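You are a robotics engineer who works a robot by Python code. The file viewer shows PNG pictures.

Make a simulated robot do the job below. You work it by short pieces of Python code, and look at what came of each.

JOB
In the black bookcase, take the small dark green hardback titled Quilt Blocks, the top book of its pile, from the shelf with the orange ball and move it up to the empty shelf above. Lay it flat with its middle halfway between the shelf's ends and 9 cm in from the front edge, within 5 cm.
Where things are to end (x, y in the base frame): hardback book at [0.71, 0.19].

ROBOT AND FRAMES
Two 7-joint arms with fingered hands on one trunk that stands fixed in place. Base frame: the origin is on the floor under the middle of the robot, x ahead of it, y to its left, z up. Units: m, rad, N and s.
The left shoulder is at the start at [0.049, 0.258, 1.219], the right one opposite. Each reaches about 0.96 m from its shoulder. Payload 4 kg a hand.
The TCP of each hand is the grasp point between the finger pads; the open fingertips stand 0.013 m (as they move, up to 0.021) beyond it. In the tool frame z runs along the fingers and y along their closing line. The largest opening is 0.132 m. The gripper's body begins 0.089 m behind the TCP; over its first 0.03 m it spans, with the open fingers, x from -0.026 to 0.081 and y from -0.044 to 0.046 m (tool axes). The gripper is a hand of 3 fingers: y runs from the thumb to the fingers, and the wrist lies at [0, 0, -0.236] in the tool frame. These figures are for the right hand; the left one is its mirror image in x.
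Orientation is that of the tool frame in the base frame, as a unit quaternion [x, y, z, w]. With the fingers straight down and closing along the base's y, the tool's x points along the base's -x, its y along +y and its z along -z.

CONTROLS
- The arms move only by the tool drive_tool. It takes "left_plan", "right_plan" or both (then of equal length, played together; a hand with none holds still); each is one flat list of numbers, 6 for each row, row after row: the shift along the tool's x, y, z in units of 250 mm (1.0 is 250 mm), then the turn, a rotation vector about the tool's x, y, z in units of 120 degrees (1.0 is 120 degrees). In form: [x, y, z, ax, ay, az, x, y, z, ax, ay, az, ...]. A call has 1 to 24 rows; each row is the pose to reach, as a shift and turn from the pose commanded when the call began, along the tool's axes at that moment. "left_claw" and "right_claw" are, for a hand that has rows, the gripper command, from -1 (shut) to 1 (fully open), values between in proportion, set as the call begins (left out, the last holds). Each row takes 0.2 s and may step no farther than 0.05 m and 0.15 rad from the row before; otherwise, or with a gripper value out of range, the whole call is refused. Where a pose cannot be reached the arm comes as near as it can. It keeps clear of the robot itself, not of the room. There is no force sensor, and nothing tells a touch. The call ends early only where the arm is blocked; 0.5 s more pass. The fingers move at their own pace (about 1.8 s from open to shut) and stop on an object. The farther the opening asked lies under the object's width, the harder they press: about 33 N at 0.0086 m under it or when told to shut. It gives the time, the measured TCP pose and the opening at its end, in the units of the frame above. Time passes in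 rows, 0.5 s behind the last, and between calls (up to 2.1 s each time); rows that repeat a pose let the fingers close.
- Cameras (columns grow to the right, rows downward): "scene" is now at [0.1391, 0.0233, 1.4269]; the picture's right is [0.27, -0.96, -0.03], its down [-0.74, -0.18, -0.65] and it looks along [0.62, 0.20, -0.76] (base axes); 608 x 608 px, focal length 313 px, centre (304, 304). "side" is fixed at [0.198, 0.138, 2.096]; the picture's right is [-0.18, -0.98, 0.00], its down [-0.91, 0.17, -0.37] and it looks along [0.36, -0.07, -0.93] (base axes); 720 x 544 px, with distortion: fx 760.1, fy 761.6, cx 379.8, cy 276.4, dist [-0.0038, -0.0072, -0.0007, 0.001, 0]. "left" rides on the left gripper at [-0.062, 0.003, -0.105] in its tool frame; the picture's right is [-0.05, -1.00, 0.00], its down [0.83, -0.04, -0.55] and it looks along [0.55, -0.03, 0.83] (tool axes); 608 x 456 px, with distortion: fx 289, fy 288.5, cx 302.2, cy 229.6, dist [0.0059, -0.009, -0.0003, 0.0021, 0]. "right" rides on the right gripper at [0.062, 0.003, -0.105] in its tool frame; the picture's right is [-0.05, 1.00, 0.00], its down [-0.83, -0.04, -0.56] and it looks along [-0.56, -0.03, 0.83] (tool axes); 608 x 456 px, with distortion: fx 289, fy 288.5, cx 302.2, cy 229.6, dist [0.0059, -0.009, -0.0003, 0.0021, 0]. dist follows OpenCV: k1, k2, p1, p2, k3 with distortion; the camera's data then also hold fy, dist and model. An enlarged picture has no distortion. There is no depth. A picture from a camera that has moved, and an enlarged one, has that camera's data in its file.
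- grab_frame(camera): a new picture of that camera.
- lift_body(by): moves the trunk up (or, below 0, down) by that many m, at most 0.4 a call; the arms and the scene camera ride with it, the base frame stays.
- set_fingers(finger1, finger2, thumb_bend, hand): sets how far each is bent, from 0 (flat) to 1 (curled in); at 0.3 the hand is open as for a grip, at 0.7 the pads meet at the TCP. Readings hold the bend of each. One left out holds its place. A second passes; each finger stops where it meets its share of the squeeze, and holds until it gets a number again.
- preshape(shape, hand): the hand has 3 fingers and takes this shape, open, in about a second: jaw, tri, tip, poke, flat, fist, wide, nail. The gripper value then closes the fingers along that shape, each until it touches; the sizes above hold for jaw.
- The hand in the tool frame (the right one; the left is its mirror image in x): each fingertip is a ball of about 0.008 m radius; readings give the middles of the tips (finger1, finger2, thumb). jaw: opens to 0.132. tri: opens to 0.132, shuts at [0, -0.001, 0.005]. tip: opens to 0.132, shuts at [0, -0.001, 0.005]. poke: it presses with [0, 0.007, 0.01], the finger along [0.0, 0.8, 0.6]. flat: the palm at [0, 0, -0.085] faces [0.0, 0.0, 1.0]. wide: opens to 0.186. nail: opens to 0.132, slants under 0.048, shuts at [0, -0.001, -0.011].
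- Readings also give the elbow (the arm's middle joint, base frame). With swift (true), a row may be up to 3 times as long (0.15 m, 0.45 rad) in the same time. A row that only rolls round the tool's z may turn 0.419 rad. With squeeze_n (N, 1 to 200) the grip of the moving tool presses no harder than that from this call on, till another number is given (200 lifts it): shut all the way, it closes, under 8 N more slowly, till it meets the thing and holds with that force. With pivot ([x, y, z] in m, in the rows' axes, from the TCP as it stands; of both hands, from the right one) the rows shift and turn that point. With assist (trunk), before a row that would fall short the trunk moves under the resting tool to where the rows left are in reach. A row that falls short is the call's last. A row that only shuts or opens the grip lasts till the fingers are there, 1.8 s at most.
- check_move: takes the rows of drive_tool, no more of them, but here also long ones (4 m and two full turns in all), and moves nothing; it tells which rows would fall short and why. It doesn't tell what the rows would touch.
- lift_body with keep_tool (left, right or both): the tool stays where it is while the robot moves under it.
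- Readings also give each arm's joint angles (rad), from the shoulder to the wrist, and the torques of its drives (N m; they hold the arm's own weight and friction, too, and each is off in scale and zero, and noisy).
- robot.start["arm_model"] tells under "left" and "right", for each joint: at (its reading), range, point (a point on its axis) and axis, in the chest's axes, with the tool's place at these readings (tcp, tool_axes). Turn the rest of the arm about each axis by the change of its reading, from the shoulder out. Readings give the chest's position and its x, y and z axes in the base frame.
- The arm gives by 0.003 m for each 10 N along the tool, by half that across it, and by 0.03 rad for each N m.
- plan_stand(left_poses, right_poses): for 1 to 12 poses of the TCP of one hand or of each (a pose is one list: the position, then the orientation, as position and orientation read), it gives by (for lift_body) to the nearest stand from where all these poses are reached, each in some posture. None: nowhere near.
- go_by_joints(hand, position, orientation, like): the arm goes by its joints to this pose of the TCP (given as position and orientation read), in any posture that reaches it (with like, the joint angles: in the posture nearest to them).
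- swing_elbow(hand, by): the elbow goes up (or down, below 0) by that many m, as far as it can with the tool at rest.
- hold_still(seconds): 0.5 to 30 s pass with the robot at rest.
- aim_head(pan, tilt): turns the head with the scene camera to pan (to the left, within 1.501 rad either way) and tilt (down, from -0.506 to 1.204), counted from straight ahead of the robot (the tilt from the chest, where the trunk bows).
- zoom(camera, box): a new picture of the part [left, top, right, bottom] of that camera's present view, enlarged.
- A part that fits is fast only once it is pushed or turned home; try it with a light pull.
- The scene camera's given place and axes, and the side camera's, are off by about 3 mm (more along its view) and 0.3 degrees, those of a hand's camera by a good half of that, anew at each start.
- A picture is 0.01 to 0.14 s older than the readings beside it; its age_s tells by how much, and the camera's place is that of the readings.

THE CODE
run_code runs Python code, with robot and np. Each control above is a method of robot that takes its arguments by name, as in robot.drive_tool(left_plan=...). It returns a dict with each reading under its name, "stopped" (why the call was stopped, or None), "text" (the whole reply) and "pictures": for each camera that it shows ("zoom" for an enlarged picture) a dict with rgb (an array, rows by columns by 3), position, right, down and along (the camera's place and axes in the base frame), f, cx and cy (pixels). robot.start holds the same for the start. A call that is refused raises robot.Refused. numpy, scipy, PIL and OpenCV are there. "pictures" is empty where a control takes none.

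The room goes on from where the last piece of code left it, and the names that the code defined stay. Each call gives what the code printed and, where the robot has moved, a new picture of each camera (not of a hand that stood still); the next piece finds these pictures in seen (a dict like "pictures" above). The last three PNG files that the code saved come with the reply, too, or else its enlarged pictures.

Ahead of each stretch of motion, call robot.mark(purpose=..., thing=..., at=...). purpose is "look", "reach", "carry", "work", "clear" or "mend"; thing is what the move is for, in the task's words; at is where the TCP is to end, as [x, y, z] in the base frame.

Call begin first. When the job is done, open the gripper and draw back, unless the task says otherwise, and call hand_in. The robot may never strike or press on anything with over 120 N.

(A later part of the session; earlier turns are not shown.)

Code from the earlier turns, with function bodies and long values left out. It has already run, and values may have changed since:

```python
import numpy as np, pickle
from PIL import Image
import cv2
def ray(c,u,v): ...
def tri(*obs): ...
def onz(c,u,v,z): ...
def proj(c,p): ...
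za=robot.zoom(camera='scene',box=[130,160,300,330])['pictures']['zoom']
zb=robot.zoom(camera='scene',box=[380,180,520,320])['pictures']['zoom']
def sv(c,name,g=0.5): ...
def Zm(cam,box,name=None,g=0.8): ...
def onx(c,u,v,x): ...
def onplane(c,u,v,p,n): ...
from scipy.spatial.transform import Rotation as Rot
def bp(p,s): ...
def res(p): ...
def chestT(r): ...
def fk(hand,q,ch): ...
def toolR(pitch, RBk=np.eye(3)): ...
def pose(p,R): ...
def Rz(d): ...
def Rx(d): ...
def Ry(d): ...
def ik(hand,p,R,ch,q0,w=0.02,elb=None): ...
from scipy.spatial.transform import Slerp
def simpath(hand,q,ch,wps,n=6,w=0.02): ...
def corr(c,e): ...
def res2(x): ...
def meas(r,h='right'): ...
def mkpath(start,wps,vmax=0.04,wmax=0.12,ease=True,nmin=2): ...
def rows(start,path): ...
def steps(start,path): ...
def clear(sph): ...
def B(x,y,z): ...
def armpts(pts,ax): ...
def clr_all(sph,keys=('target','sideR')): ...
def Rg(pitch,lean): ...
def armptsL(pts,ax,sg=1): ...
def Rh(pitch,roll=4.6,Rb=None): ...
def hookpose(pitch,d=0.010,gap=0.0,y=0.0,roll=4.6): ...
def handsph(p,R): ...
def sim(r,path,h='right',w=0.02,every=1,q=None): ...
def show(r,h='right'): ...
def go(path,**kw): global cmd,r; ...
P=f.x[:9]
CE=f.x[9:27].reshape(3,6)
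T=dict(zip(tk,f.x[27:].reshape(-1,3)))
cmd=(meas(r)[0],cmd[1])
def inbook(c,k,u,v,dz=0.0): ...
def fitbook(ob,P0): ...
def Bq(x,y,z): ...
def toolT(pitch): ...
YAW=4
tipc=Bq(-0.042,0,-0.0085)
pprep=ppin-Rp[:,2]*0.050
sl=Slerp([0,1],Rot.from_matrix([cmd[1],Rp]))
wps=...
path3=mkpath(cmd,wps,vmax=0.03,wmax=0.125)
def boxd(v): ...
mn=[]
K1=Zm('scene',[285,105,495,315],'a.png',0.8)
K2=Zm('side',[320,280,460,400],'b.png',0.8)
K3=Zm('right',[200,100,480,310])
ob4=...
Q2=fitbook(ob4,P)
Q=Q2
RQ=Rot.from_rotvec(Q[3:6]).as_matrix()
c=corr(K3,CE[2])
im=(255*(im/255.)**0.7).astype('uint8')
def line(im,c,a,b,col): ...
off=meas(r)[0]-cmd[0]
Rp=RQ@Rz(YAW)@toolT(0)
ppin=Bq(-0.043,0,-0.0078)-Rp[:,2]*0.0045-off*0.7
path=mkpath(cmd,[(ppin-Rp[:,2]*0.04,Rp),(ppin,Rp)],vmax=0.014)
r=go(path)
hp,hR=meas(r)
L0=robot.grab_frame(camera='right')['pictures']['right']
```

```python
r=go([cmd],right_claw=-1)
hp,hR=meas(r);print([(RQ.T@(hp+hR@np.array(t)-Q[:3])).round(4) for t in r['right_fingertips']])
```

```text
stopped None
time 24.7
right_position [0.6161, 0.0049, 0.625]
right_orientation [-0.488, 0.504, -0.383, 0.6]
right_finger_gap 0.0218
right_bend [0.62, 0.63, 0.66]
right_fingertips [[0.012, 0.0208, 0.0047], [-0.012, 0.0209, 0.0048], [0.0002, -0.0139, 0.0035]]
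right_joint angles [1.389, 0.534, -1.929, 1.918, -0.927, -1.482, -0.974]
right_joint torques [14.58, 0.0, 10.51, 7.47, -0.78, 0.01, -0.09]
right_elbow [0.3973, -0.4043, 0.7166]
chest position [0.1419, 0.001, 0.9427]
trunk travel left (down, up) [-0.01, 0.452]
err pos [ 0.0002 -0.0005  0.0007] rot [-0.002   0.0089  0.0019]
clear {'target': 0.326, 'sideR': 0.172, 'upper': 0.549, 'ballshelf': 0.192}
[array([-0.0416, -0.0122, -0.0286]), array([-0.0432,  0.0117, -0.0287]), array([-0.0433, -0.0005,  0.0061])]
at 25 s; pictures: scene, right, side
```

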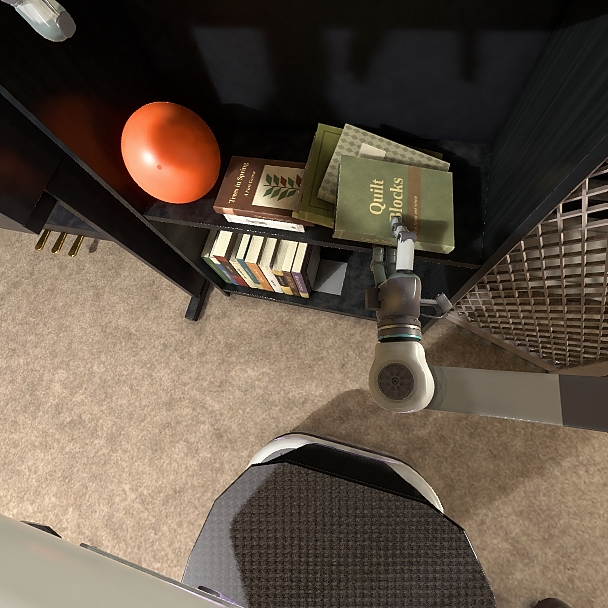

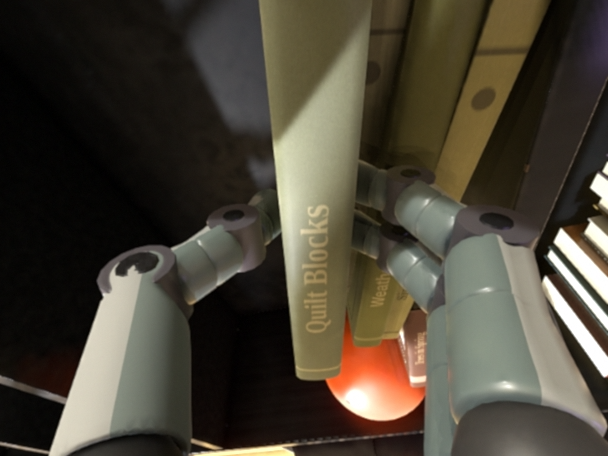

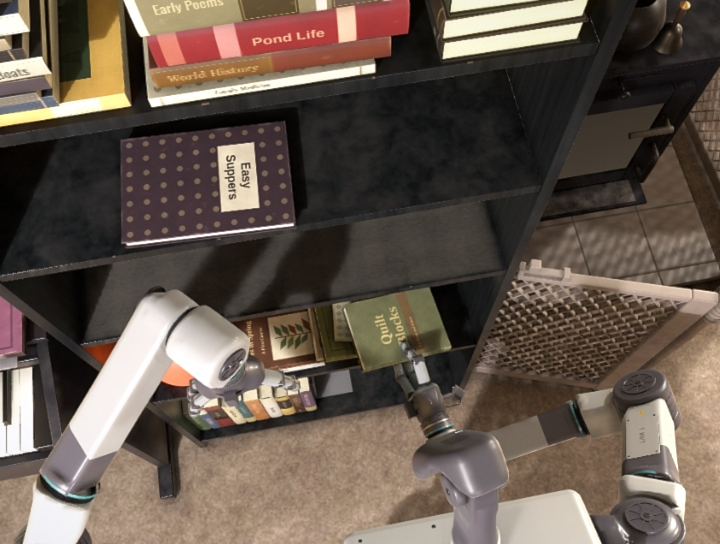

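```python
yawb=np.degrees(np.arctan2(RQ[1,0],RQ[0,0]));print(yawb)
Rlev=Rz(yawb+YAW)@toolT(-3)
p0=cmd[0];sl=Slerp([0,1],Rot.from_matrix([cmd[1],Rlev]))
path=mkpath(cmd,[(p0+[0,0,0.02],sl(0.15).as_matrix()),(p0+[-0.005,0,0.06],Rlev)],vmax=0.011,wmax=0.05)
print(len(path))
robot.mark(purpose='carry',thing='hardback book Quilt Blocks',at=[0.60,0.187,0.963])
r=go(path)
M1=Zm('scene',[300,110,500,310],'a.png',0.8)
M2=Zm('side',[320,275,470,395],'b.png',0.8)
```

```text
7.5263602073826785
8
stopped None
time 26.7
right_position [0.6091, 0.0067, 0.6841]
right_orientation [-0.535, 0.434, -0.461, 0.559]
right_finger_gap 0.0217
right_bend [0.62, 0.63, 0.66]
right_fingertips [[0.012, 0.0208, 0.0047], [-0.012, 0.0209, 0.0048], [0.0002, -0.0139, 0.0035]]
right_joint angles [1.477, 0.546, -1.93, 2.054, -0.876, -1.546, -1.299]
right_joint torques [17.08, -0.97, 12.92, 7.58, -2.05, -0.59, -0.1]
right_elbow [0.4149, -0.4089, 0.7349]
chest position [0.1423, 0.001, 0.9425]
trunk travel left (down, up) [-0.01, 0.452]
err pos [-0.0018  0.0013 -0.0002] rot [-0.0083  0.0003 -0.0019]
clear {'target': 0.296, 'sideR': 0.167, 'upper': 0.527, 'ballshelf': 0.206}
at 27 s; pictures: scene, right, side, a.png, b.png
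```

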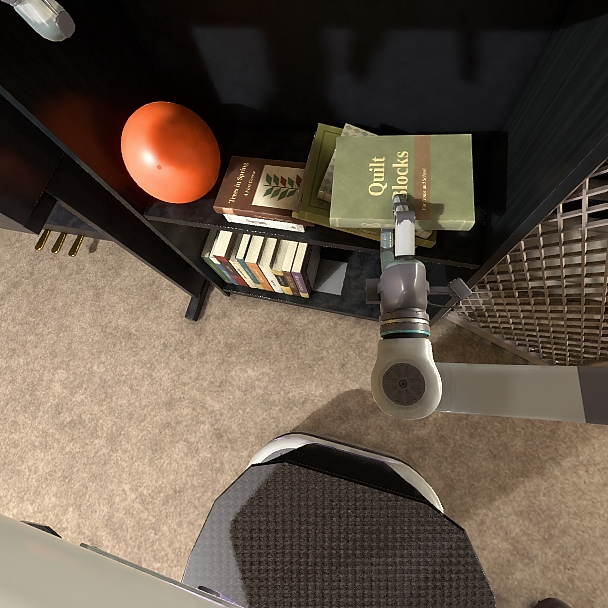

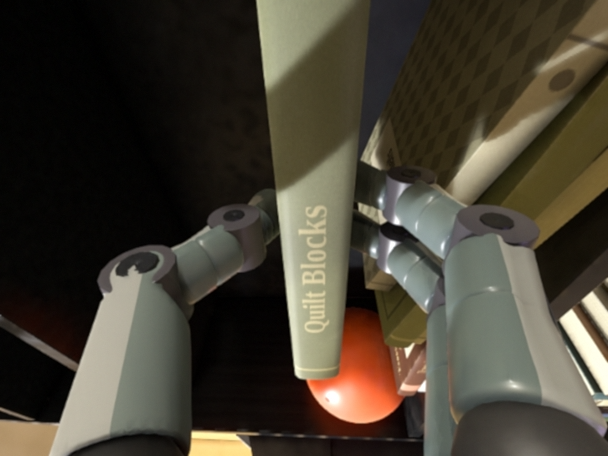

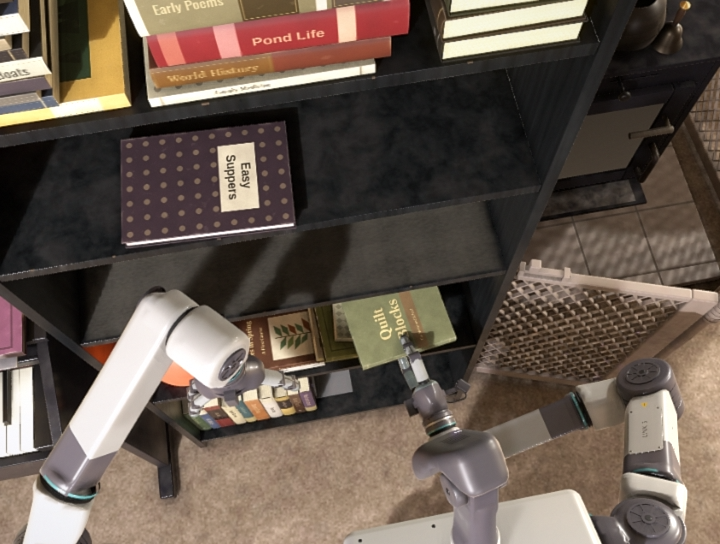

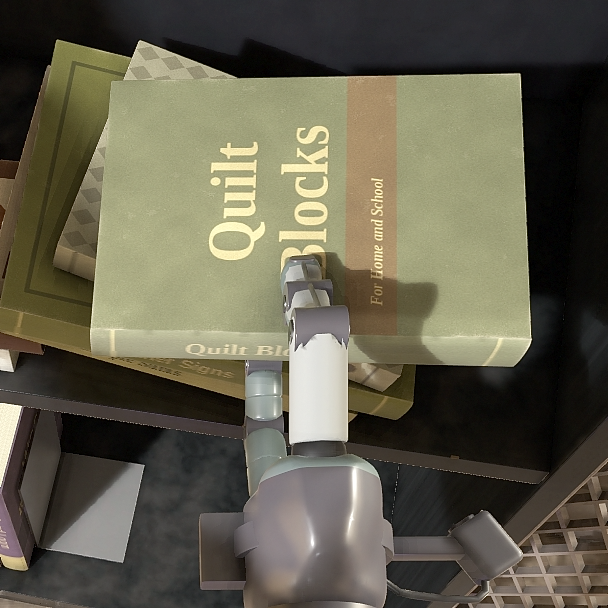

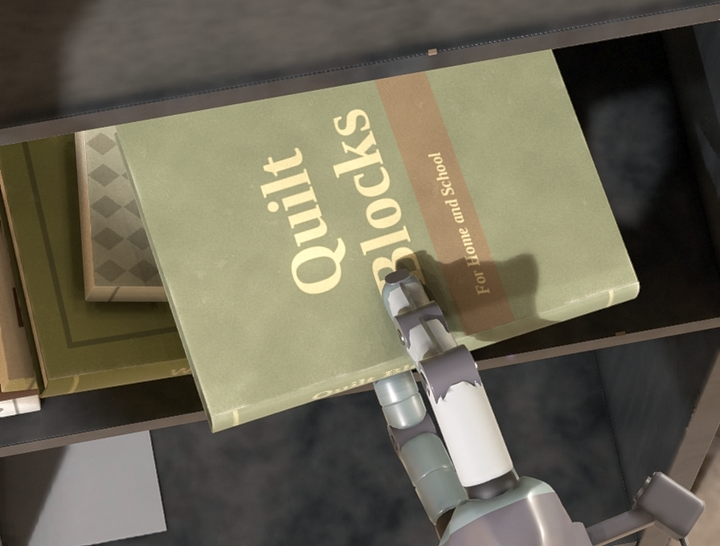

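```python
hp,hR=meas(r)
ob5=[(M1,0,91,327,(-1,1,0)),(M1,0,111,81,(1,1,0)),(M1,0,91,354,(-1,1,-1)),(M1,0,521,73,(1,-1,0)),(M1,0,531,338,(-1,-1,0)),(M1,0,515,366,(-1,-1,-1)),
     (M2,1,209,414,(-1,1,0)),(M2,1,213,432,(-1,1,-1)),(M2,1,638,283,(-1,-1,0)),(seen['right'],2,295,376,(-1,1,0)),(seen['right'],2,338,374,(-1,1,-1))]
Q3=fitbook(ob5,np.r_[0.66,0.01,0.69,0,0,0.13,P[6:]]);RQ3=Rot.from_rotvec(Q3[3:6]).as_matrix()
print(Q3.round(4),np.degrees(Q3[3:6]).round(1))
bH=hR.T@(Q3[:3]-hp);bR=hR.T@RQ3;print('book top centre in tool',bH.round(4))
def corners(p,R): return np.array([p+R@(bH+bR@np.array([sx*(P[6]/2+0.002),sy*P[7]/2,sz*P[8]])) for sx in(-1,1) for sy in(-1,1) for sz in(0,-1)])
Rc=Rz(10)@toolT(-2)
pout=np.array([0.476,0.03,0.79])
path=mkpath(cmd,[([0.56,0.012,0.725],cmd[1]),(pout,Rc)],vmax=0.025,wmax=0.06)
print(len(path),corners(*path[-1]).max(0),corners(*path[-1]).min(0))
sim(r,path,every=2)
print(robot.check_move(right_plan=rows(cmd,path))['text'])
```

```text
res 0.0014
[ 0.656   0.0112  0.6944 -0.0022 -0.036   0.1241  0.1382  0.1891  0.0233] [-0.1 -2.1  7.1]
book top centre in tool [ 0.0049 -0.0079  0.0473]
9 [0.6036912  0.13454079 0.80115786] [ 0.44301065 -0.06785157  0.77461143]
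0 [0.602 0.006 0.692] [ 1.47  0.54 -1.93  2.06 -0.88 -1.55 -1.3 ] 0.0 E [ 0.415 -0.408  0.739] W [ 0.371 -0.041  0.679] (0.17, 'sideR') (0.074, 'ballshelf')
2 [0.566 0.011 0.72 ] [ 1.46  0.52 -1.94  2.17 -0.89 -1.64 -1.39] 0.0 E [ 0.416 -0.401  0.734] W [ 0.335 -0.036  0.708] (0.182, 'sideR') (0.111, 'ballshelf')
4 [0.53  0.017 0.748] [ 1.44  0.46 -1.94  2.26 -0.91 -1.75 -1.5 ] 0.0 E [ 0.418 -0.384  0.725] W [ 0.299 -0.029  0.737] (0.184, 'sideR') (0.132, 'target')
6 [0.494 0.025 0.776] [ 1.41  0.37 -1.94  2.32 -0.92 -1.87 -1.62] 0.0 E [ 0.421 -0.353  0.712] W [ 0.262 -0.018  0.767] (0.186, 'sideR') (0.14, 'target')
8 [0.476 0.03  0.79 ] [ 1.4   0.3  -1.94  2.34 -0.93 -1.94 -1.69] 0.0 E [ 0.422 -0.331  0.705] W [ 0.243 -0.011  0.782] (0.182, 'sideR') (0.149, 'target')
every row is in reach
right fingertips at the last pose, as now bent (base frame): [[0.483, 0.02, 0.77], [0.479, 0.043, 0.77], [0.478, 0.031, 0.805]]
at 27 s; pictures: scene, side
```

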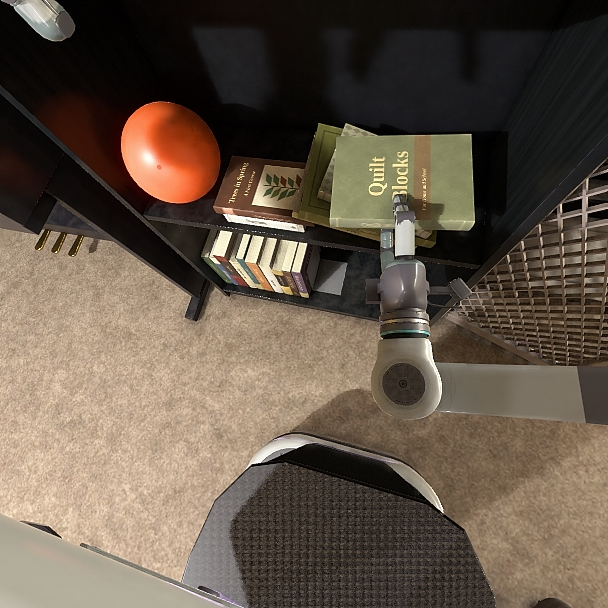

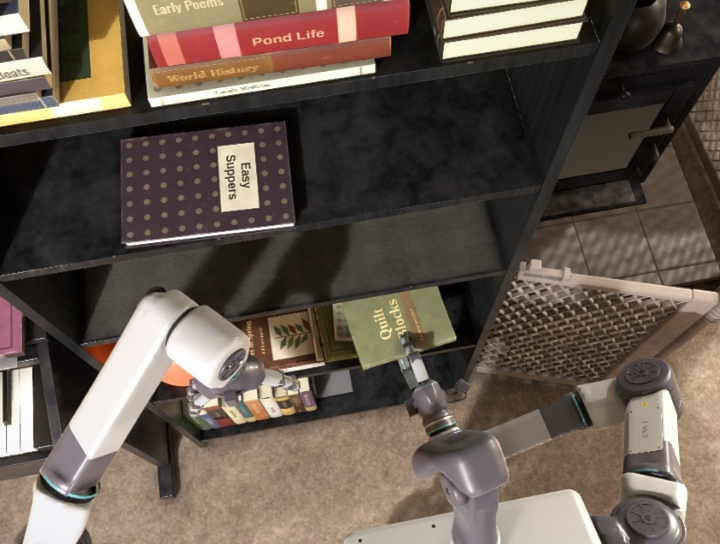

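```python
r=go(path)
print(corners(*meas(r)).max(0))
```

```text
stopped None
time 29.0
right_position [0.4749, 0.0311, 0.7913]
right_orientation [-0.533, 0.448, -0.462, 0.55]
right_finger_gap 0.0217
right_bend [0.62, 0.63, 0.66]
right_fingertips [[0.012, 0.0208, 0.0047], [-0.012, 0.0209, 0.0048], [0.0002, -0.0139, 0.0035]]
right_joint angles [1.215, 0.319, -1.817, 2.339, -1.052, -1.824, -1.817]
right_joint torques [12.65, -3.23, 10.44, 9.06, -1.95, 0.62, -0.09]
right_elbow [0.3776, -0.3365, 0.6629]
chest position [0.142, 0.0014, 0.9424]
trunk travel left (down, up) [-0.01, 0.452]
err pos [-0.0011  0.0011  0.0013] rot [-0.0003  0.0038 -0.0014]
clear {'target': 0.336, 'sideR': 0.217, 'upper': 0.525, 'ballshelf': 0.261}
[0.60242948 0.13548889 0.802012  ]
at 29 s; pictures: scene, right, side
```

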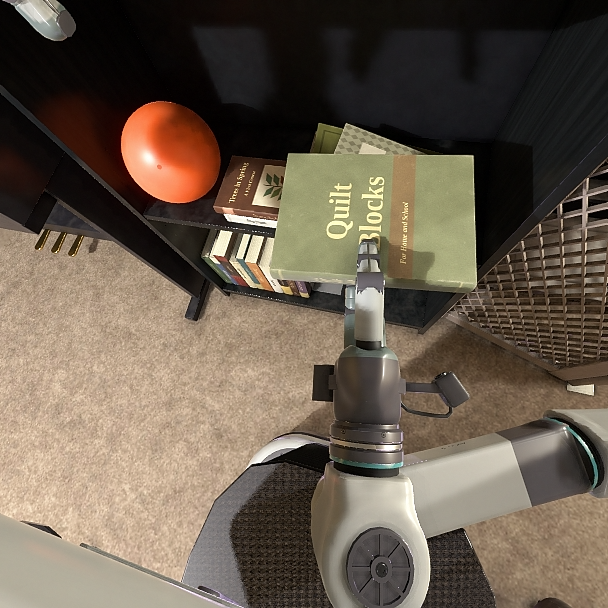

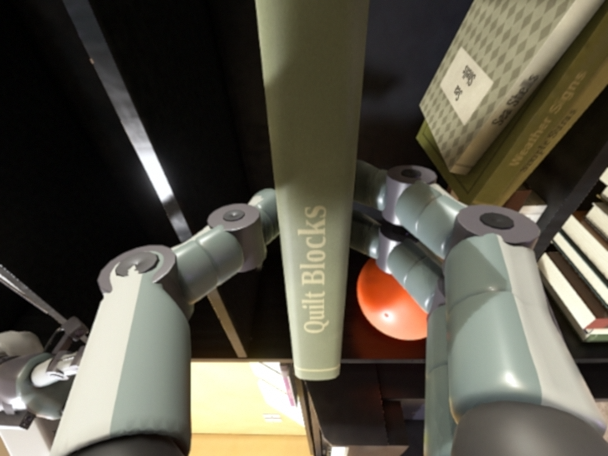

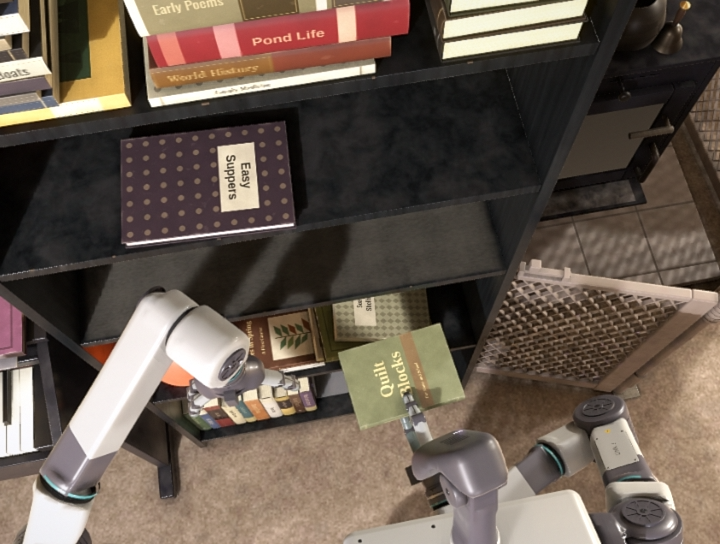

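```python
def chest_at(h):
    s=-h/0.24
    return np.array([0.0144+s*0.1276,0.001,1.2221-s*0.282]),Ry(6.9+23*s)
Rpl=Rz(4.5)@toolT(-1)
for by in (0.12,0.16,0.20):
    q=np.array(r['right_joint angles'])
    for s in np.linspace(0,1,6)[1:]:
        chh=chest_at(-0.24+by*s);q,e,er,pts,ax=ik('right',cmd[0]+[0,0,by*s],cmd[1],chh,q)
    print(by,q.round(2),pts[3].round(3))
    for p,R in mkpath((cmd[0]+[0,0,by],cmd[1]),[([0.485,0.10,0.99],cmd[1]),([0.56,0.18,0.985],Rpl),([0.60,0.187,0.963],Rpl),([0.565,0.187,0.97],Rpl),([0.635,0.187,1.0],Rz(2)@toolT(10))],vmax=0.06,ease=False):
        q,e,er,pts,ax=ik('right',p,R,chh,q)
        print('   ',p.round(3),q.round(2),round(e,3),pts[3].round(3),pts[5].round(3))
```

```text
0.12 [ 1.13  0.42 -1.8   2.24 -0.91 -1.71 -1.62] [ 0.341 -0.368  0.844]
    [0.479 0.066 0.968] [ 1.18  0.25 -1.71  2.24 -0.8  -1.78 -1.76] 0.0 [ 0.365 -0.313  0.849] [0.246 0.025 0.96 ]
    [0.486 0.105 0.99 ] [ 1.21  0.12 -1.65  2.15 -0.75 -1.79 -1.81] 0.0 [ 0.376 -0.268  0.855] [0.254 0.064 0.982]
    [0.521 0.153 0.988] [ 1.23 -0.03 -1.61  1.92 -0.69 -1.77 -1.78] 0.0 [ 0.379 -0.218  0.863] [0.286 0.126 0.983]
    [0.57  0.182 0.982] [ 1.26 -0.09 -1.56  1.73 -0.65 -1.69 -1.73] 0.0 [ 0.383 -0.194  0.874] [0.334 0.164 0.978]
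    [0.578 0.187 0.966] [ 1.25 -0.09 -1.58  1.68 -0.65 -1.66 -1.69] 0.0 [ 0.381 -0.194  0.872] [0.343 0.168 0.962]
    [0.572 0.187 0.981] [ 1.26 -0.12 -1.54  1.71 -0.61 -1.7  -1.74] 0.0 [ 0.381 -0.186  0.875] [0.337 0.171 0.986]
    [0.635 0.187 1.   ] [ 1.31 -0.17 -1.38  1.61 -0.42 -1.65 -1.83] 0.0 [ 0.391 -0.169  0.896] [0.402 0.179 1.041]
0.16 [ 1.1   0.44 -1.8   2.2  -0.87 -1.67 -1.57] [ 0.327 -0.375  0.903]
    [0.48  0.077 0.984] [ 1.13  0.27 -1.74  2.14 -0.79 -1.72 -1.66] 0.0 [ 0.346 -0.319  0.902] [0.248 0.036 0.975]
    [0.494 0.121 0.99 ] [ 1.14  0.13 -1.7   2.   -0.75 -1.72 -1.67] 0.0 [ 0.354 -0.272  0.903] [0.261 0.083 0.982]
    [0.534 0.165 0.988] [ 1.16 -0.01 -1.65  1.78 -0.69 -1.7  -1.65] 0.0 [ 0.358 -0.222  0.91 ] [0.298 0.142 0.983]
    [0.582 0.185 0.975] [ 1.19 -0.06 -1.62  1.6  -0.65 -1.6  -1.58] 0.0 [ 0.362 -0.206  0.919] [0.347 0.166 0.971]
    [0.569 0.187 0.968] [ 1.17 -0.07 -1.64  1.61 -0.66 -1.62 -1.58] 0.0 [ 0.358 -0.203  0.915] [0.334 0.168 0.964]
    [0.574 0.187 0.982] [ 1.18 -0.08 -1.6   1.63 -0.61 -1.64 -1.63] 0.0 [ 0.36  -0.198  0.919] [0.338 0.171 0.989]
    [0.635 0.187 1.   ] [ 1.24 -0.13 -1.45  1.54 -0.42 -1.58 -1.72] 0.0 [ 0.37  -0.183  0.939] [0.402 0.179 1.041]
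0.2 [ 1.07  0.45 -1.81  2.16 -0.84 -1.64 -1.51] [ 0.313 -0.379  0.962]
    [0.481 0.083 0.99 ] [ 1.07  0.29 -1.79  2.03 -0.8  -1.66 -1.54] 0.0 [ 0.325 -0.324  0.952] [0.249 0.042 0.982]
    [0.499 0.129 0.99 ] [ 1.07  0.14 -1.75  1.87 -0.75 -1.65 -1.54] 0.0 [ 0.331 -0.276  0.95 ] [0.265 0.093 0.982]
    [0.539 0.169 0.987] [ 1.09 -0.   -1.7   1.65 -0.69 -1.63 -1.52] 0.0 [ 0.335 -0.226  0.956] [0.304 0.148 0.982]
    [0.587 0.185 0.972] [ 1.11 -0.05 -1.68  1.47 -0.66 -1.52 -1.45] 0.0 [ 0.339 -0.209  0.964] [0.352 0.167 0.968]
    [0.567 0.187 0.969] [ 1.09 -0.06 -1.7   1.5  -0.67 -1.57 -1.46] 0.0 [ 0.334 -0.207  0.959] [0.331 0.168 0.965]
    [0.575 0.187 0.982] [ 1.11 -0.07 -1.65  1.53 -0.61 -1.57 -1.52] 0.0 [ 0.337 -0.204  0.963] [0.339 0.171 0.99 ]
    [0.635 0.187 1.   ] [ 1.16 -0.11 -1.52  1.44 -0.42 -1.5  -1.61] 0.0 [ 0.348 -0.19   0.983] [0.402 0.179 1.041]
at 29 s; pictures: none, as the robot has not moved
```

```python
r=robot.lift_body(by=0.19)
cmd=(cmd[0]+[0,0,0.19],cmd[1]);show(r);print(r['left_position'],r['chest axes'])
print(corners(*meas(r)).max(0),corners(*meas(r)).min(0))
```

```text
stopped None
time 31.9
right_position [0.477, 0.031, 0.9795]
right_orientation [-0.532, 0.447, -0.463, 0.55]
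right_finger_gap 0.0217
right_bend [0.62, 0.63, 0.66]
right_fingertips [[0.012, 0.0208, 0.0047], [-0.012, 0.0209, 0.0048], [0.0002, -0.0139, 0.0035]]
right_joint angles [0.572, 0.419, -1.405, 2.124, -1.094, -1.318, -1.752]
right_joint torques [13.04, -3.45, 10.14, 11.13, -1.98, 0.35, -0.1]
right_elbow [0.1996, -0.3689, 0.8684]
chest position [0.0345, 0.0017, 1.1694]
trunk travel left (down, up) [-0.2, 0.262]
err pos [ 0.001   0.001  -0.0005] rot [-0.0011  0.0007 -0.0023]
clear {'target': 0.339, 'sideR': 0.341, 'upper': 0.405, 'ballshelf': 0.472}
[0.4902, 0.2856, 1.1751] [[0.9838, -0.0003, -0.179], [0.0, 1.0, -0.0014], [0.179, 0.0013, 0.9838]]
[0.60449105 0.13527848 0.99047281] [ 0.44422294 -0.06681028  0.96422505]
at 32 s; pictures: scene, right, left, side
```

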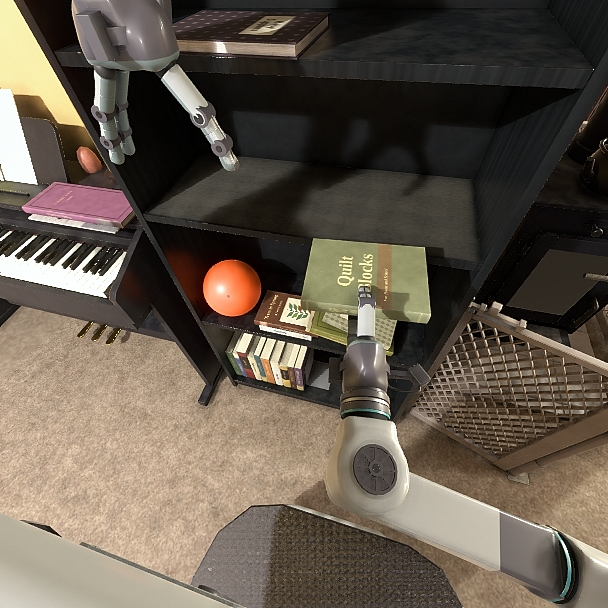

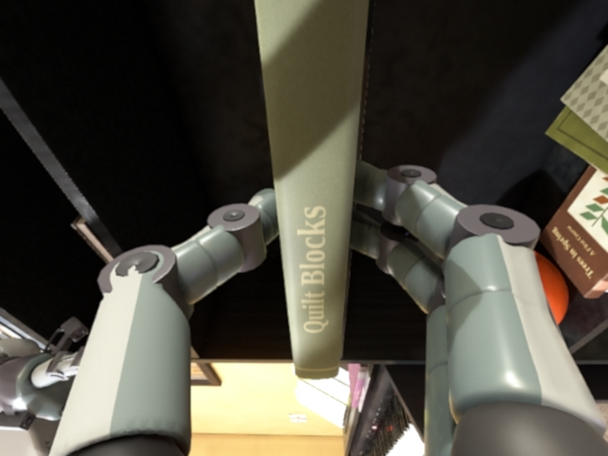

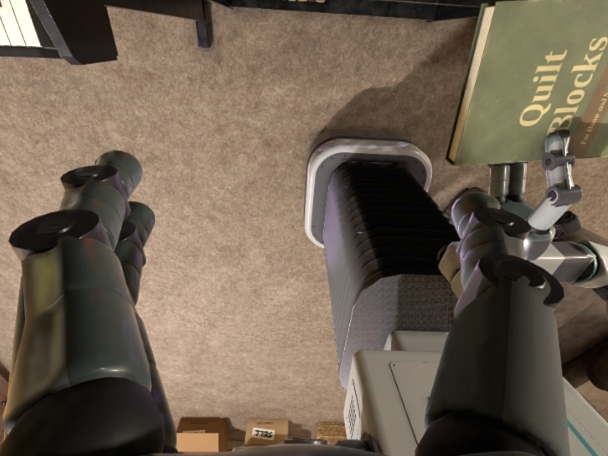

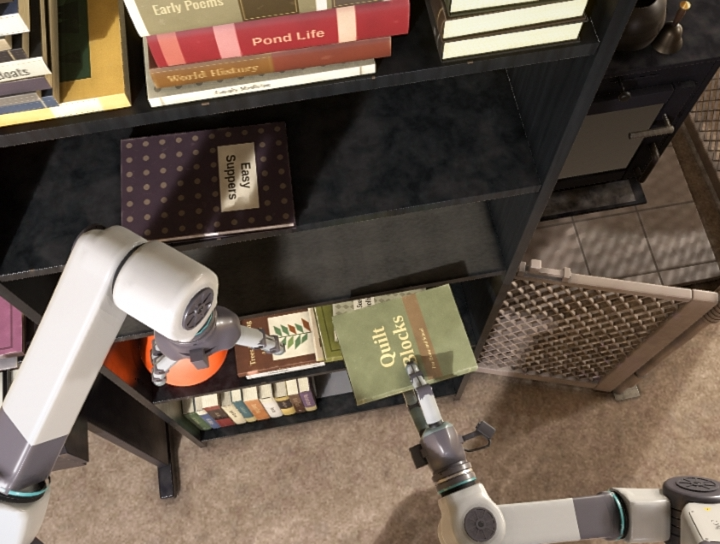

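```python
N1=Zm('scene',[285,205,485,345],'a.png',0.7)
N2=Zm('side',[320,265,510,415],'b.png',0.7)
N3=Zm('left',[420,0,608,180],'c.png',0.7)
```

```text
at 32 s; pictures: a.png, b.png, c.png
```

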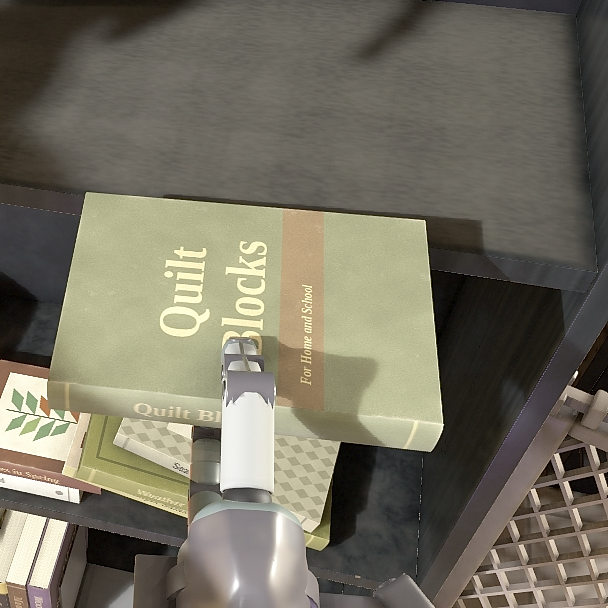

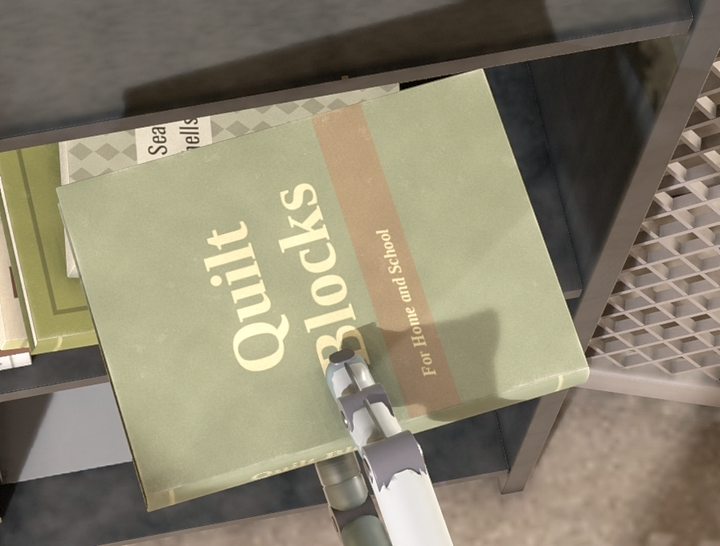

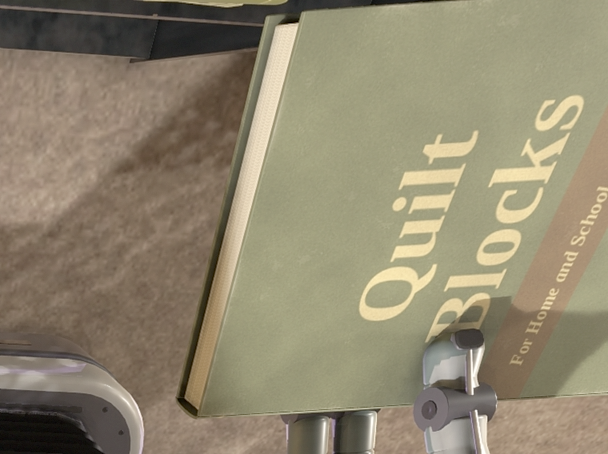

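```python
hp,hR=meas(r)
ob6=[(N1,0,48,380,(-1,1,0)),(N1,0,86,193,(1,1,0)),(N1,0,50,407,(-1,1,-1)),(N1,0,426,220,(1,-1,0)),(N1,0,443,424,(-1,-1,0)),(N1,0,431,451,(-1,-1,-1)),
     (N2,1,146,494,(-1,1,0)),(N2,1,149,511,(-1,1,-1)),(N2,1,589,367,(-1,-1,0)),(N2,1,57,187,(1,1,0)),(N2,1,483,69,(1,-1,0)),(seen['right'],2,295,375,(-1,1,0)),(seen['right'],2,338,373,(-1,1,-1))]
Q4=fitbook(ob6,np.r_[0.52,0.035,0.99,0,0,0.1,P[6:]]);RQ4=Rot.from_rotvec(Q4[3:6]).as_matrix()
print(Q4.round(4),np.degrees(Q4[3:6]).round(1))
bH=hR.T@(Q4[:3]-hp);bR=hR.T@RQ4;print('book top centre in tool',bH.round(4))
print('shelf corner',tri((corr(N1,CE[0]),597,272),(corr(N2,CE[1]),692,19)), 'pin',onz(corr(N2,CE[1]),345,77,0.950))
print('shelf ends',onz(corr(za,CE[0]),108,299,0.950),onz(corr(zb,CE[0]),360,499,0.950))
Rpl=Ry(0.3)@bR.T   # book level, square to the shelf
print(np.degrees(Rot.from_matrix(Rpl@toolT(0).T).as_rotvec()).round(1))
ppl=np.array([0.601,0,0]);c_=Rpl@(bH+bR@np.array([0,0,-P[8]]))
ppl[1]=0.19-c_[1];ppl[2]=0.950-c_[2]
print(ppl,corners(ppl,Rpl).min(0),corners(ppl,Rpl).max(0),[(ppl+Rpl@np.array(t)).round(4) for t in r['right_fingertips']])
cmd=(hp,cmd[1])
path=mkpath(cmd,[([0.495,0.10,0.992],cmd[1]),([0.55,0.172,0.99],Rpl),(ppl+[-0.002,0,0.010],Rpl)],vmax=0.028,wmax=0.05)
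print(len(path),[corners(*x).min(0)[2].round(3) for x in path])
sim(r,path,every=2)
print(robot.check_move(right_plan=rows(cmd,path+[(ppl,Rpl),(ppl+[-0.045,0,0],Rpl),(ppl+[0.04,0,0.03],Rpl)]))['text'])
```

```text
res 0.0014
[ 0.5251  0.0354  0.9858  0.0028 -0.0089  0.1004  0.1382  0.1891  0.0233] [ 0.2 -0.5  5.8]
book top centre in tool [ 0.0039 -0.0046  0.0484]
shelf corner (array([ 0.6215, -0.1548,  0.9503]), [0.0, 0.0]) pin [0.6231 0.0031 0.95  ]
shelf ends [0.6257 0.5325 0.95  ] [ 0.6218 -0.1549  0.95  ]
[-0.1 -1.1  4.1]
[0.601      0.1903943  0.96768943] [0.57817438 0.09543043 0.94962768] [0.72051056 0.28456957 0.97365442] [array([0.607 , 0.1787, 0.947 ]), array([0.6053, 0.2027, 0.9469]), array([0.6042, 0.1905, 0.9817])]
10 [np.float64(0.965), np.float64(0.971), np.float64(0.974), np.float64(0.974), np.float64(0.974), np.float64(0.973), np.float64(0.972), np.float64(0.967), np.float64(0.962), np.float64(0.96)]
0 [0.479 0.044 0.983] [ 0.58  0.37 -1.4   2.09 -1.08 -1.32 -1.76] 0.0 E [ 0.204 -0.353  0.866] W [0.246 0.003 0.975] (0.334, 'target') (0.125, 'target')
2 [0.492 0.092 0.992] [ 0.63  0.22 -1.4   1.97 -1.06 -1.33 -1.8 ] 0.0 E [ 0.221 -0.301  0.862] W [0.26  0.051 0.984] (0.317, 'sideR') (0.11, 'target')
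4 [0.516 0.138 0.992] [ 0.67  0.05 -1.39  1.78 -1.05 -1.36 -1.79] 0.0 E [ 0.235 -0.244  0.866] W [0.282 0.108 0.985] (0.297, 'target') (0.087, 'target')
6 [0.552 0.173 0.99 ] [ 0.72 -0.09 -1.36  1.57 -1.03 -1.36 -1.76] 0.0 E [ 0.249 -0.197  0.88 ] W [0.316 0.156 0.985] (0.262, 'target') (0.054, 'target')
8 [0.591 0.189 0.98 ] [ 0.77 -0.13 -1.33  1.42 -1.01 -1.29 -1.69] 0.0 E [ 0.262 -0.182  0.893] W [0.356 0.172 0.975] (0.224, 'target') (0.025, 'target')
9 [0.599 0.19  0.978] [ 0.78 -0.14 -1.32  1.4  -1.   -1.27 -1.68] 0.0 E [ 0.265 -0.18   0.896] W [0.363 0.173 0.973] (0.216, 'target') (0.023, 'target')
every row is in reach
right fingertips at the last pose, as now bent (base frame): [[0.646, 0.178, 0.977], [0.644, 0.202, 0.977], [0.642, 0.19, 1.012]]
at 32 s; pictures: scene, side
```

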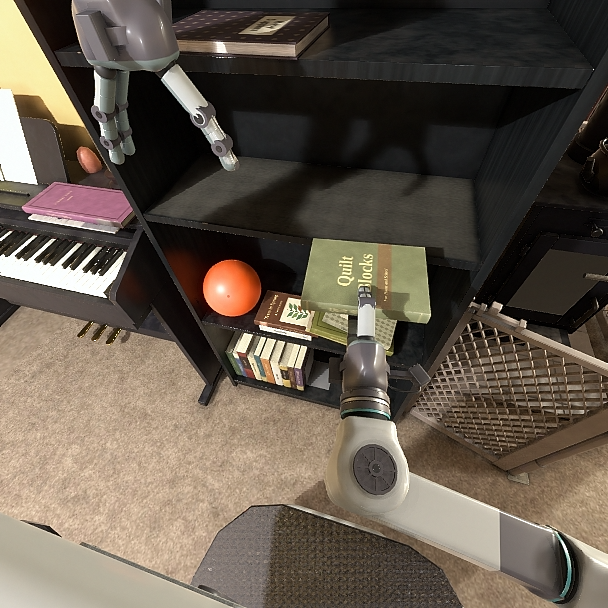

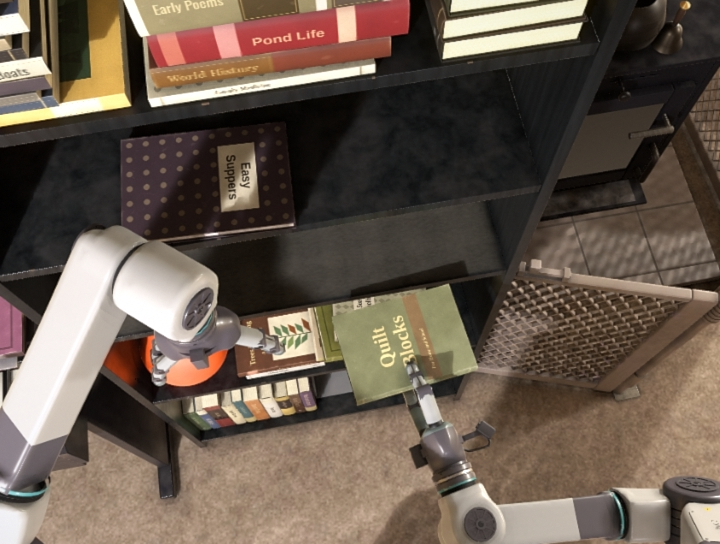

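```python
robot.mark(purpose='carry',thing='hardback book Quilt Blocks',at=[float(x) for x in ppl.round(3)])
r=go(path)
O1=Zm('right',[220,0,520,450],'a.png',0.5)
O2=Zm('side',[215,215,395,365],'b.png',0.7)
O3=Zm('scene',[200,160,400,310],'c.png',0.7)
```

```text
stopped None
time 34.5
right_position [0.5977, 0.1903, 0.9772]
right_orientation [-0.516, 0.478, -0.485, 0.519]
right_finger_gap 0.0209
right_bend [0.62, 0.63, 0.66]
right_fingertips [[0.012, 0.0208, 0.0047], [-0.012, 0.0209, 0.0048], [0.0002, -0.0139, 0.0035]]
right_joint angles [0.771, -0.14, -1.316, 1.415, -1.007, -1.278, -1.696]
right_joint torques [17.57, -11.12, 10.05, 10.72, -1.96, 0.33, -0.11]
right_elbow [0.2595, -0.1805, 0.8932]
chest position [0.0335, 0.0026, 1.171]
trunk travel left (down, up) [-0.2, 0.262]
err pos [-0.0013 -0.0001 -0.0005] rot [-0.0028  0.0096  0.0001]
clear {'target': 0.221, 'sideR': 0.271, 'upper': 0.307, 'ballshelf': 0.417}
at 35 s; pictures: scene, right, side, a.png, b.png, c.png
```

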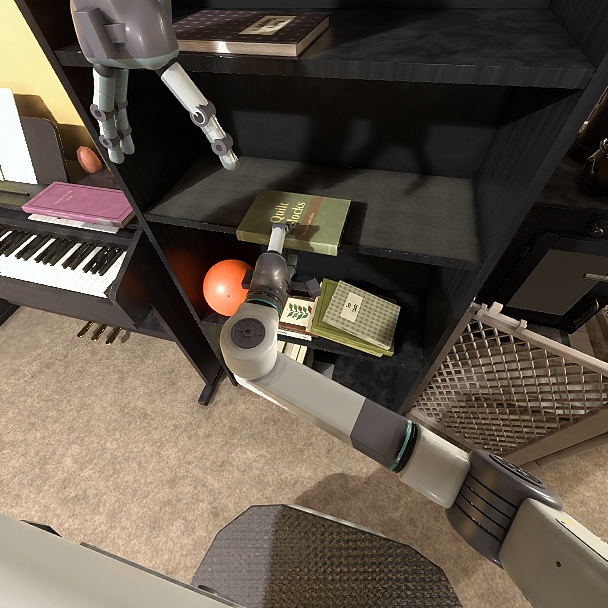

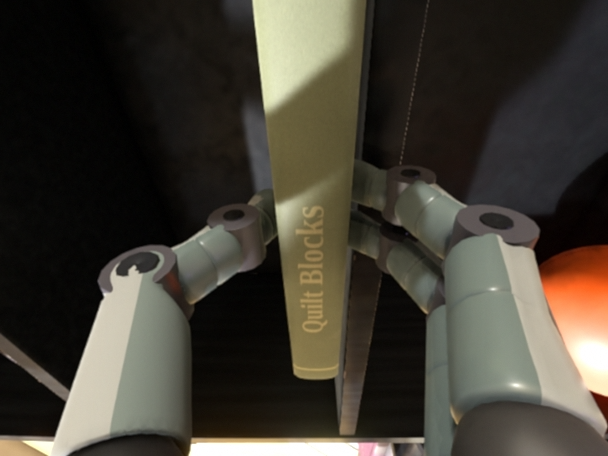

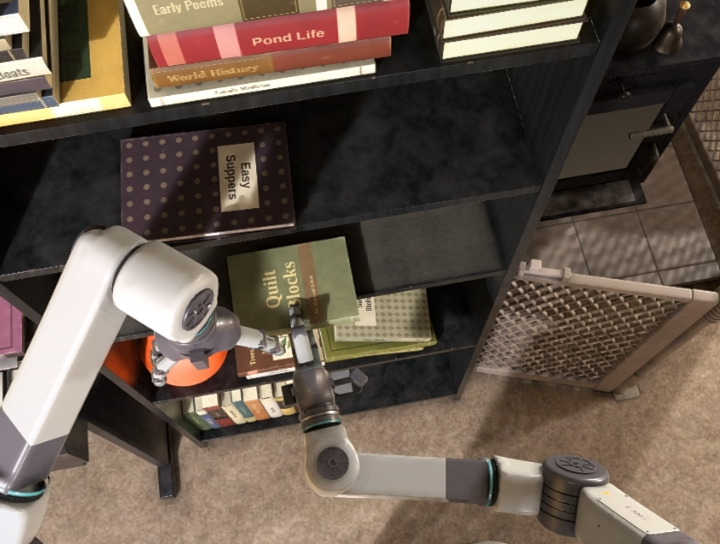

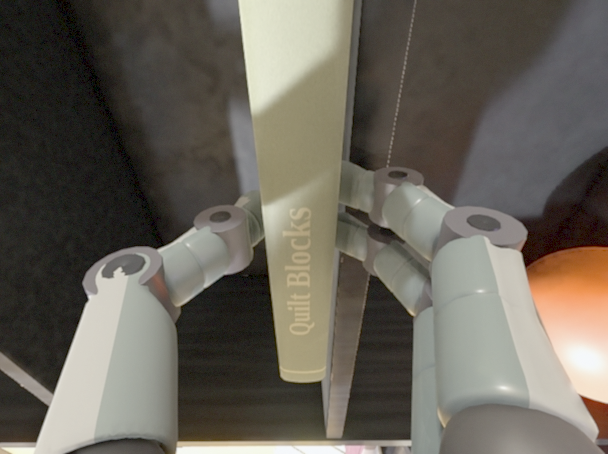

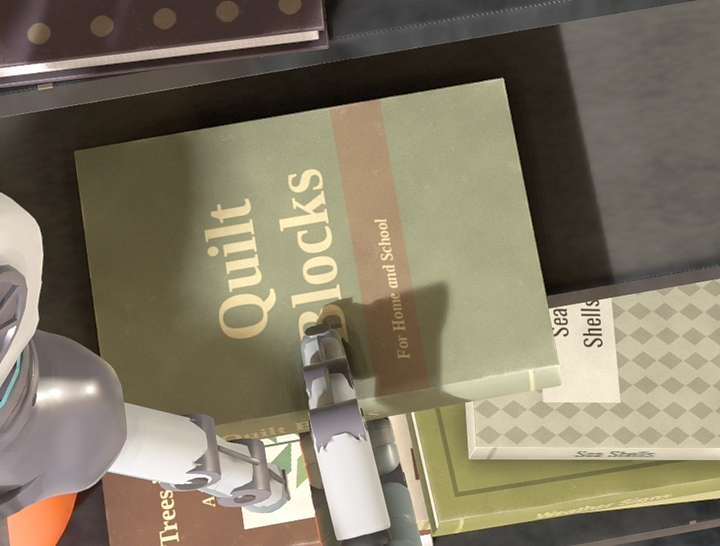

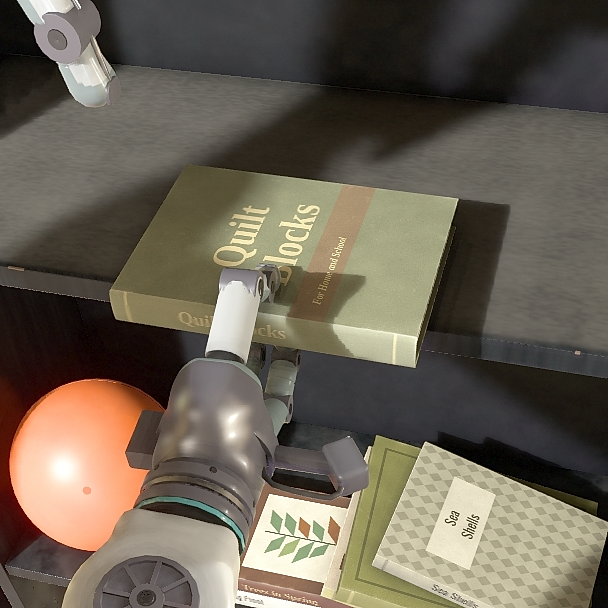

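```python
O4=Zm('right',[330,0,450,160],'a.png',0.5)
c=corr(seen['right'],CE[2]);hp,hR=meas(r)
print('shelf top',[onx(c,u,v,0.6215) for u,v in((374,0),(363,150),(340,434))])
print('shelf bot',[onx(c,u,v,0.6215) for u,v in((428,0),(402,160),(354,434))])
print('book bot',[onx(c,u,v,0.576) for u,v in((366,0),(354,160),(338,372))])
print('book top',[onx(c,u,v,0.576) for u,v in((252,0),(269,160),(293,372))])
ob7=[(O3,0,109,289,(-1,1,0)),(O3,0,186,165,(1,1,0)),(O3,0,115,319,(-1,1,-1)),(O3,0,459,198,(1,-1,0)),(O3,0,418,337,(-1,-1,0)),(O3,0,415,367,(-1,-1,-1)),
     (O2,1,75,151,(1,1,0)),(O2,1,502,78,(1,-1,0)),(O2,1,560,365,(-1,-1,0))]
Q5=fitbook(ob7,np.r_[0.65,0.19,0.98,0,0,0.0,P[6:]]);print(Q5.round(4),np.degrees(Q5[3:6]).round(1))
print([(hp+hR@np.array(t)).round(4) for t in r['right_fingertips']])
```

```text
shelf top [array([0.6215, 0.1221, 0.9487]), array([0.6215, 0.1742, 0.9482]), array([0.6215, 0.5283, 0.9477])]
shelf bot [array([0.6215, 0.123 , 0.9309]), array([0.6215, 0.1797, 0.9303]), array([0.6215, 0.5284, 0.9311])]
book bot [array([0.576 , 0.1221, 0.9587]), array([0.576 , 0.1579, 0.959 ]), array([0.576 , 0.282 , 0.9603])]
book top [array([0.576 , 0.1209, 0.9826]), array([0.576 , 0.1568, 0.9832]), array([0.576 , 0.2815, 0.985 ])]
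res 0.0008
[0.6454 0.1892 0.9851 0.0146 0.025  0.0094 0.1382 0.1891 0.0233] [0.8 1.4 0.5]
[array([0.6035, 0.1786, 0.9565]), array([0.6018, 0.2025, 0.9563]), array([0.6011, 0.1904, 0.9911])]
at 35 s; pictures: a.png
```

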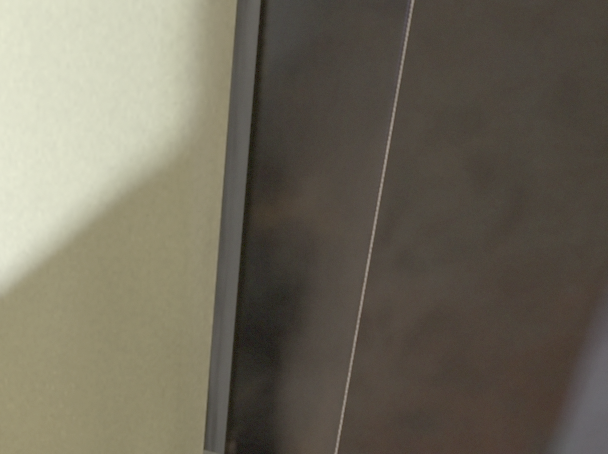

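```python
Rpl2=Ry(-0.7)@Rx(-0.3)@cmd[1]
pd=cmd[0]+np.array([0.003,0,-0.0112])
path=[(cmd[0]+(pd-cmd[0])*s,Rpl2) for s in (0.35,0.7,0.9,1.0)]
r=go(path)
c=corr(robot.grab_frame(camera='right')['pictures']['right'],CE[2])
O4=Zm('right',[310,0,430,160],'a.png',0.5)
O3=Zm('scene',[200,160,400,310],'c.png',0.7)
```

```text
stopped None
time 35.7
right_position [0.6024, 0.1894, 0.9671]
right_orientation [-0.513, 0.47, -0.492, 0.522]
right_finger_gap 0.0204
right_bend [0.63, 0.63, 0.66]
right_fingertips [[0.012, 0.0208, 0.0047], [-0.0118, 0.0192, 0.0046], [0.0002, -0.0139, 0.0035]]
right_joint angles [0.771, -0.129, -1.328, 1.384, -1.031, -1.265, -1.656]
right_joint torques [17.56, -11.41, 9.7, 9.52, -1.54, 0.24, -0.01]
right_elbow [0.2611, -0.1864, 0.8942]
chest position [0.0334, 0.0026, 1.171]
trunk travel left (down, up) [-0.2, 0.262]
err pos [ 0.0004 -0.001   0.0006] rot [-0.0058  0.0005  0.0011]
clear {'target': 0.218, 'sideR': 0.268, 'upper': 0.315, 'ballshelf': 0.401}
at 36 s; pictures: scene, right, side, a.png, c.png
```

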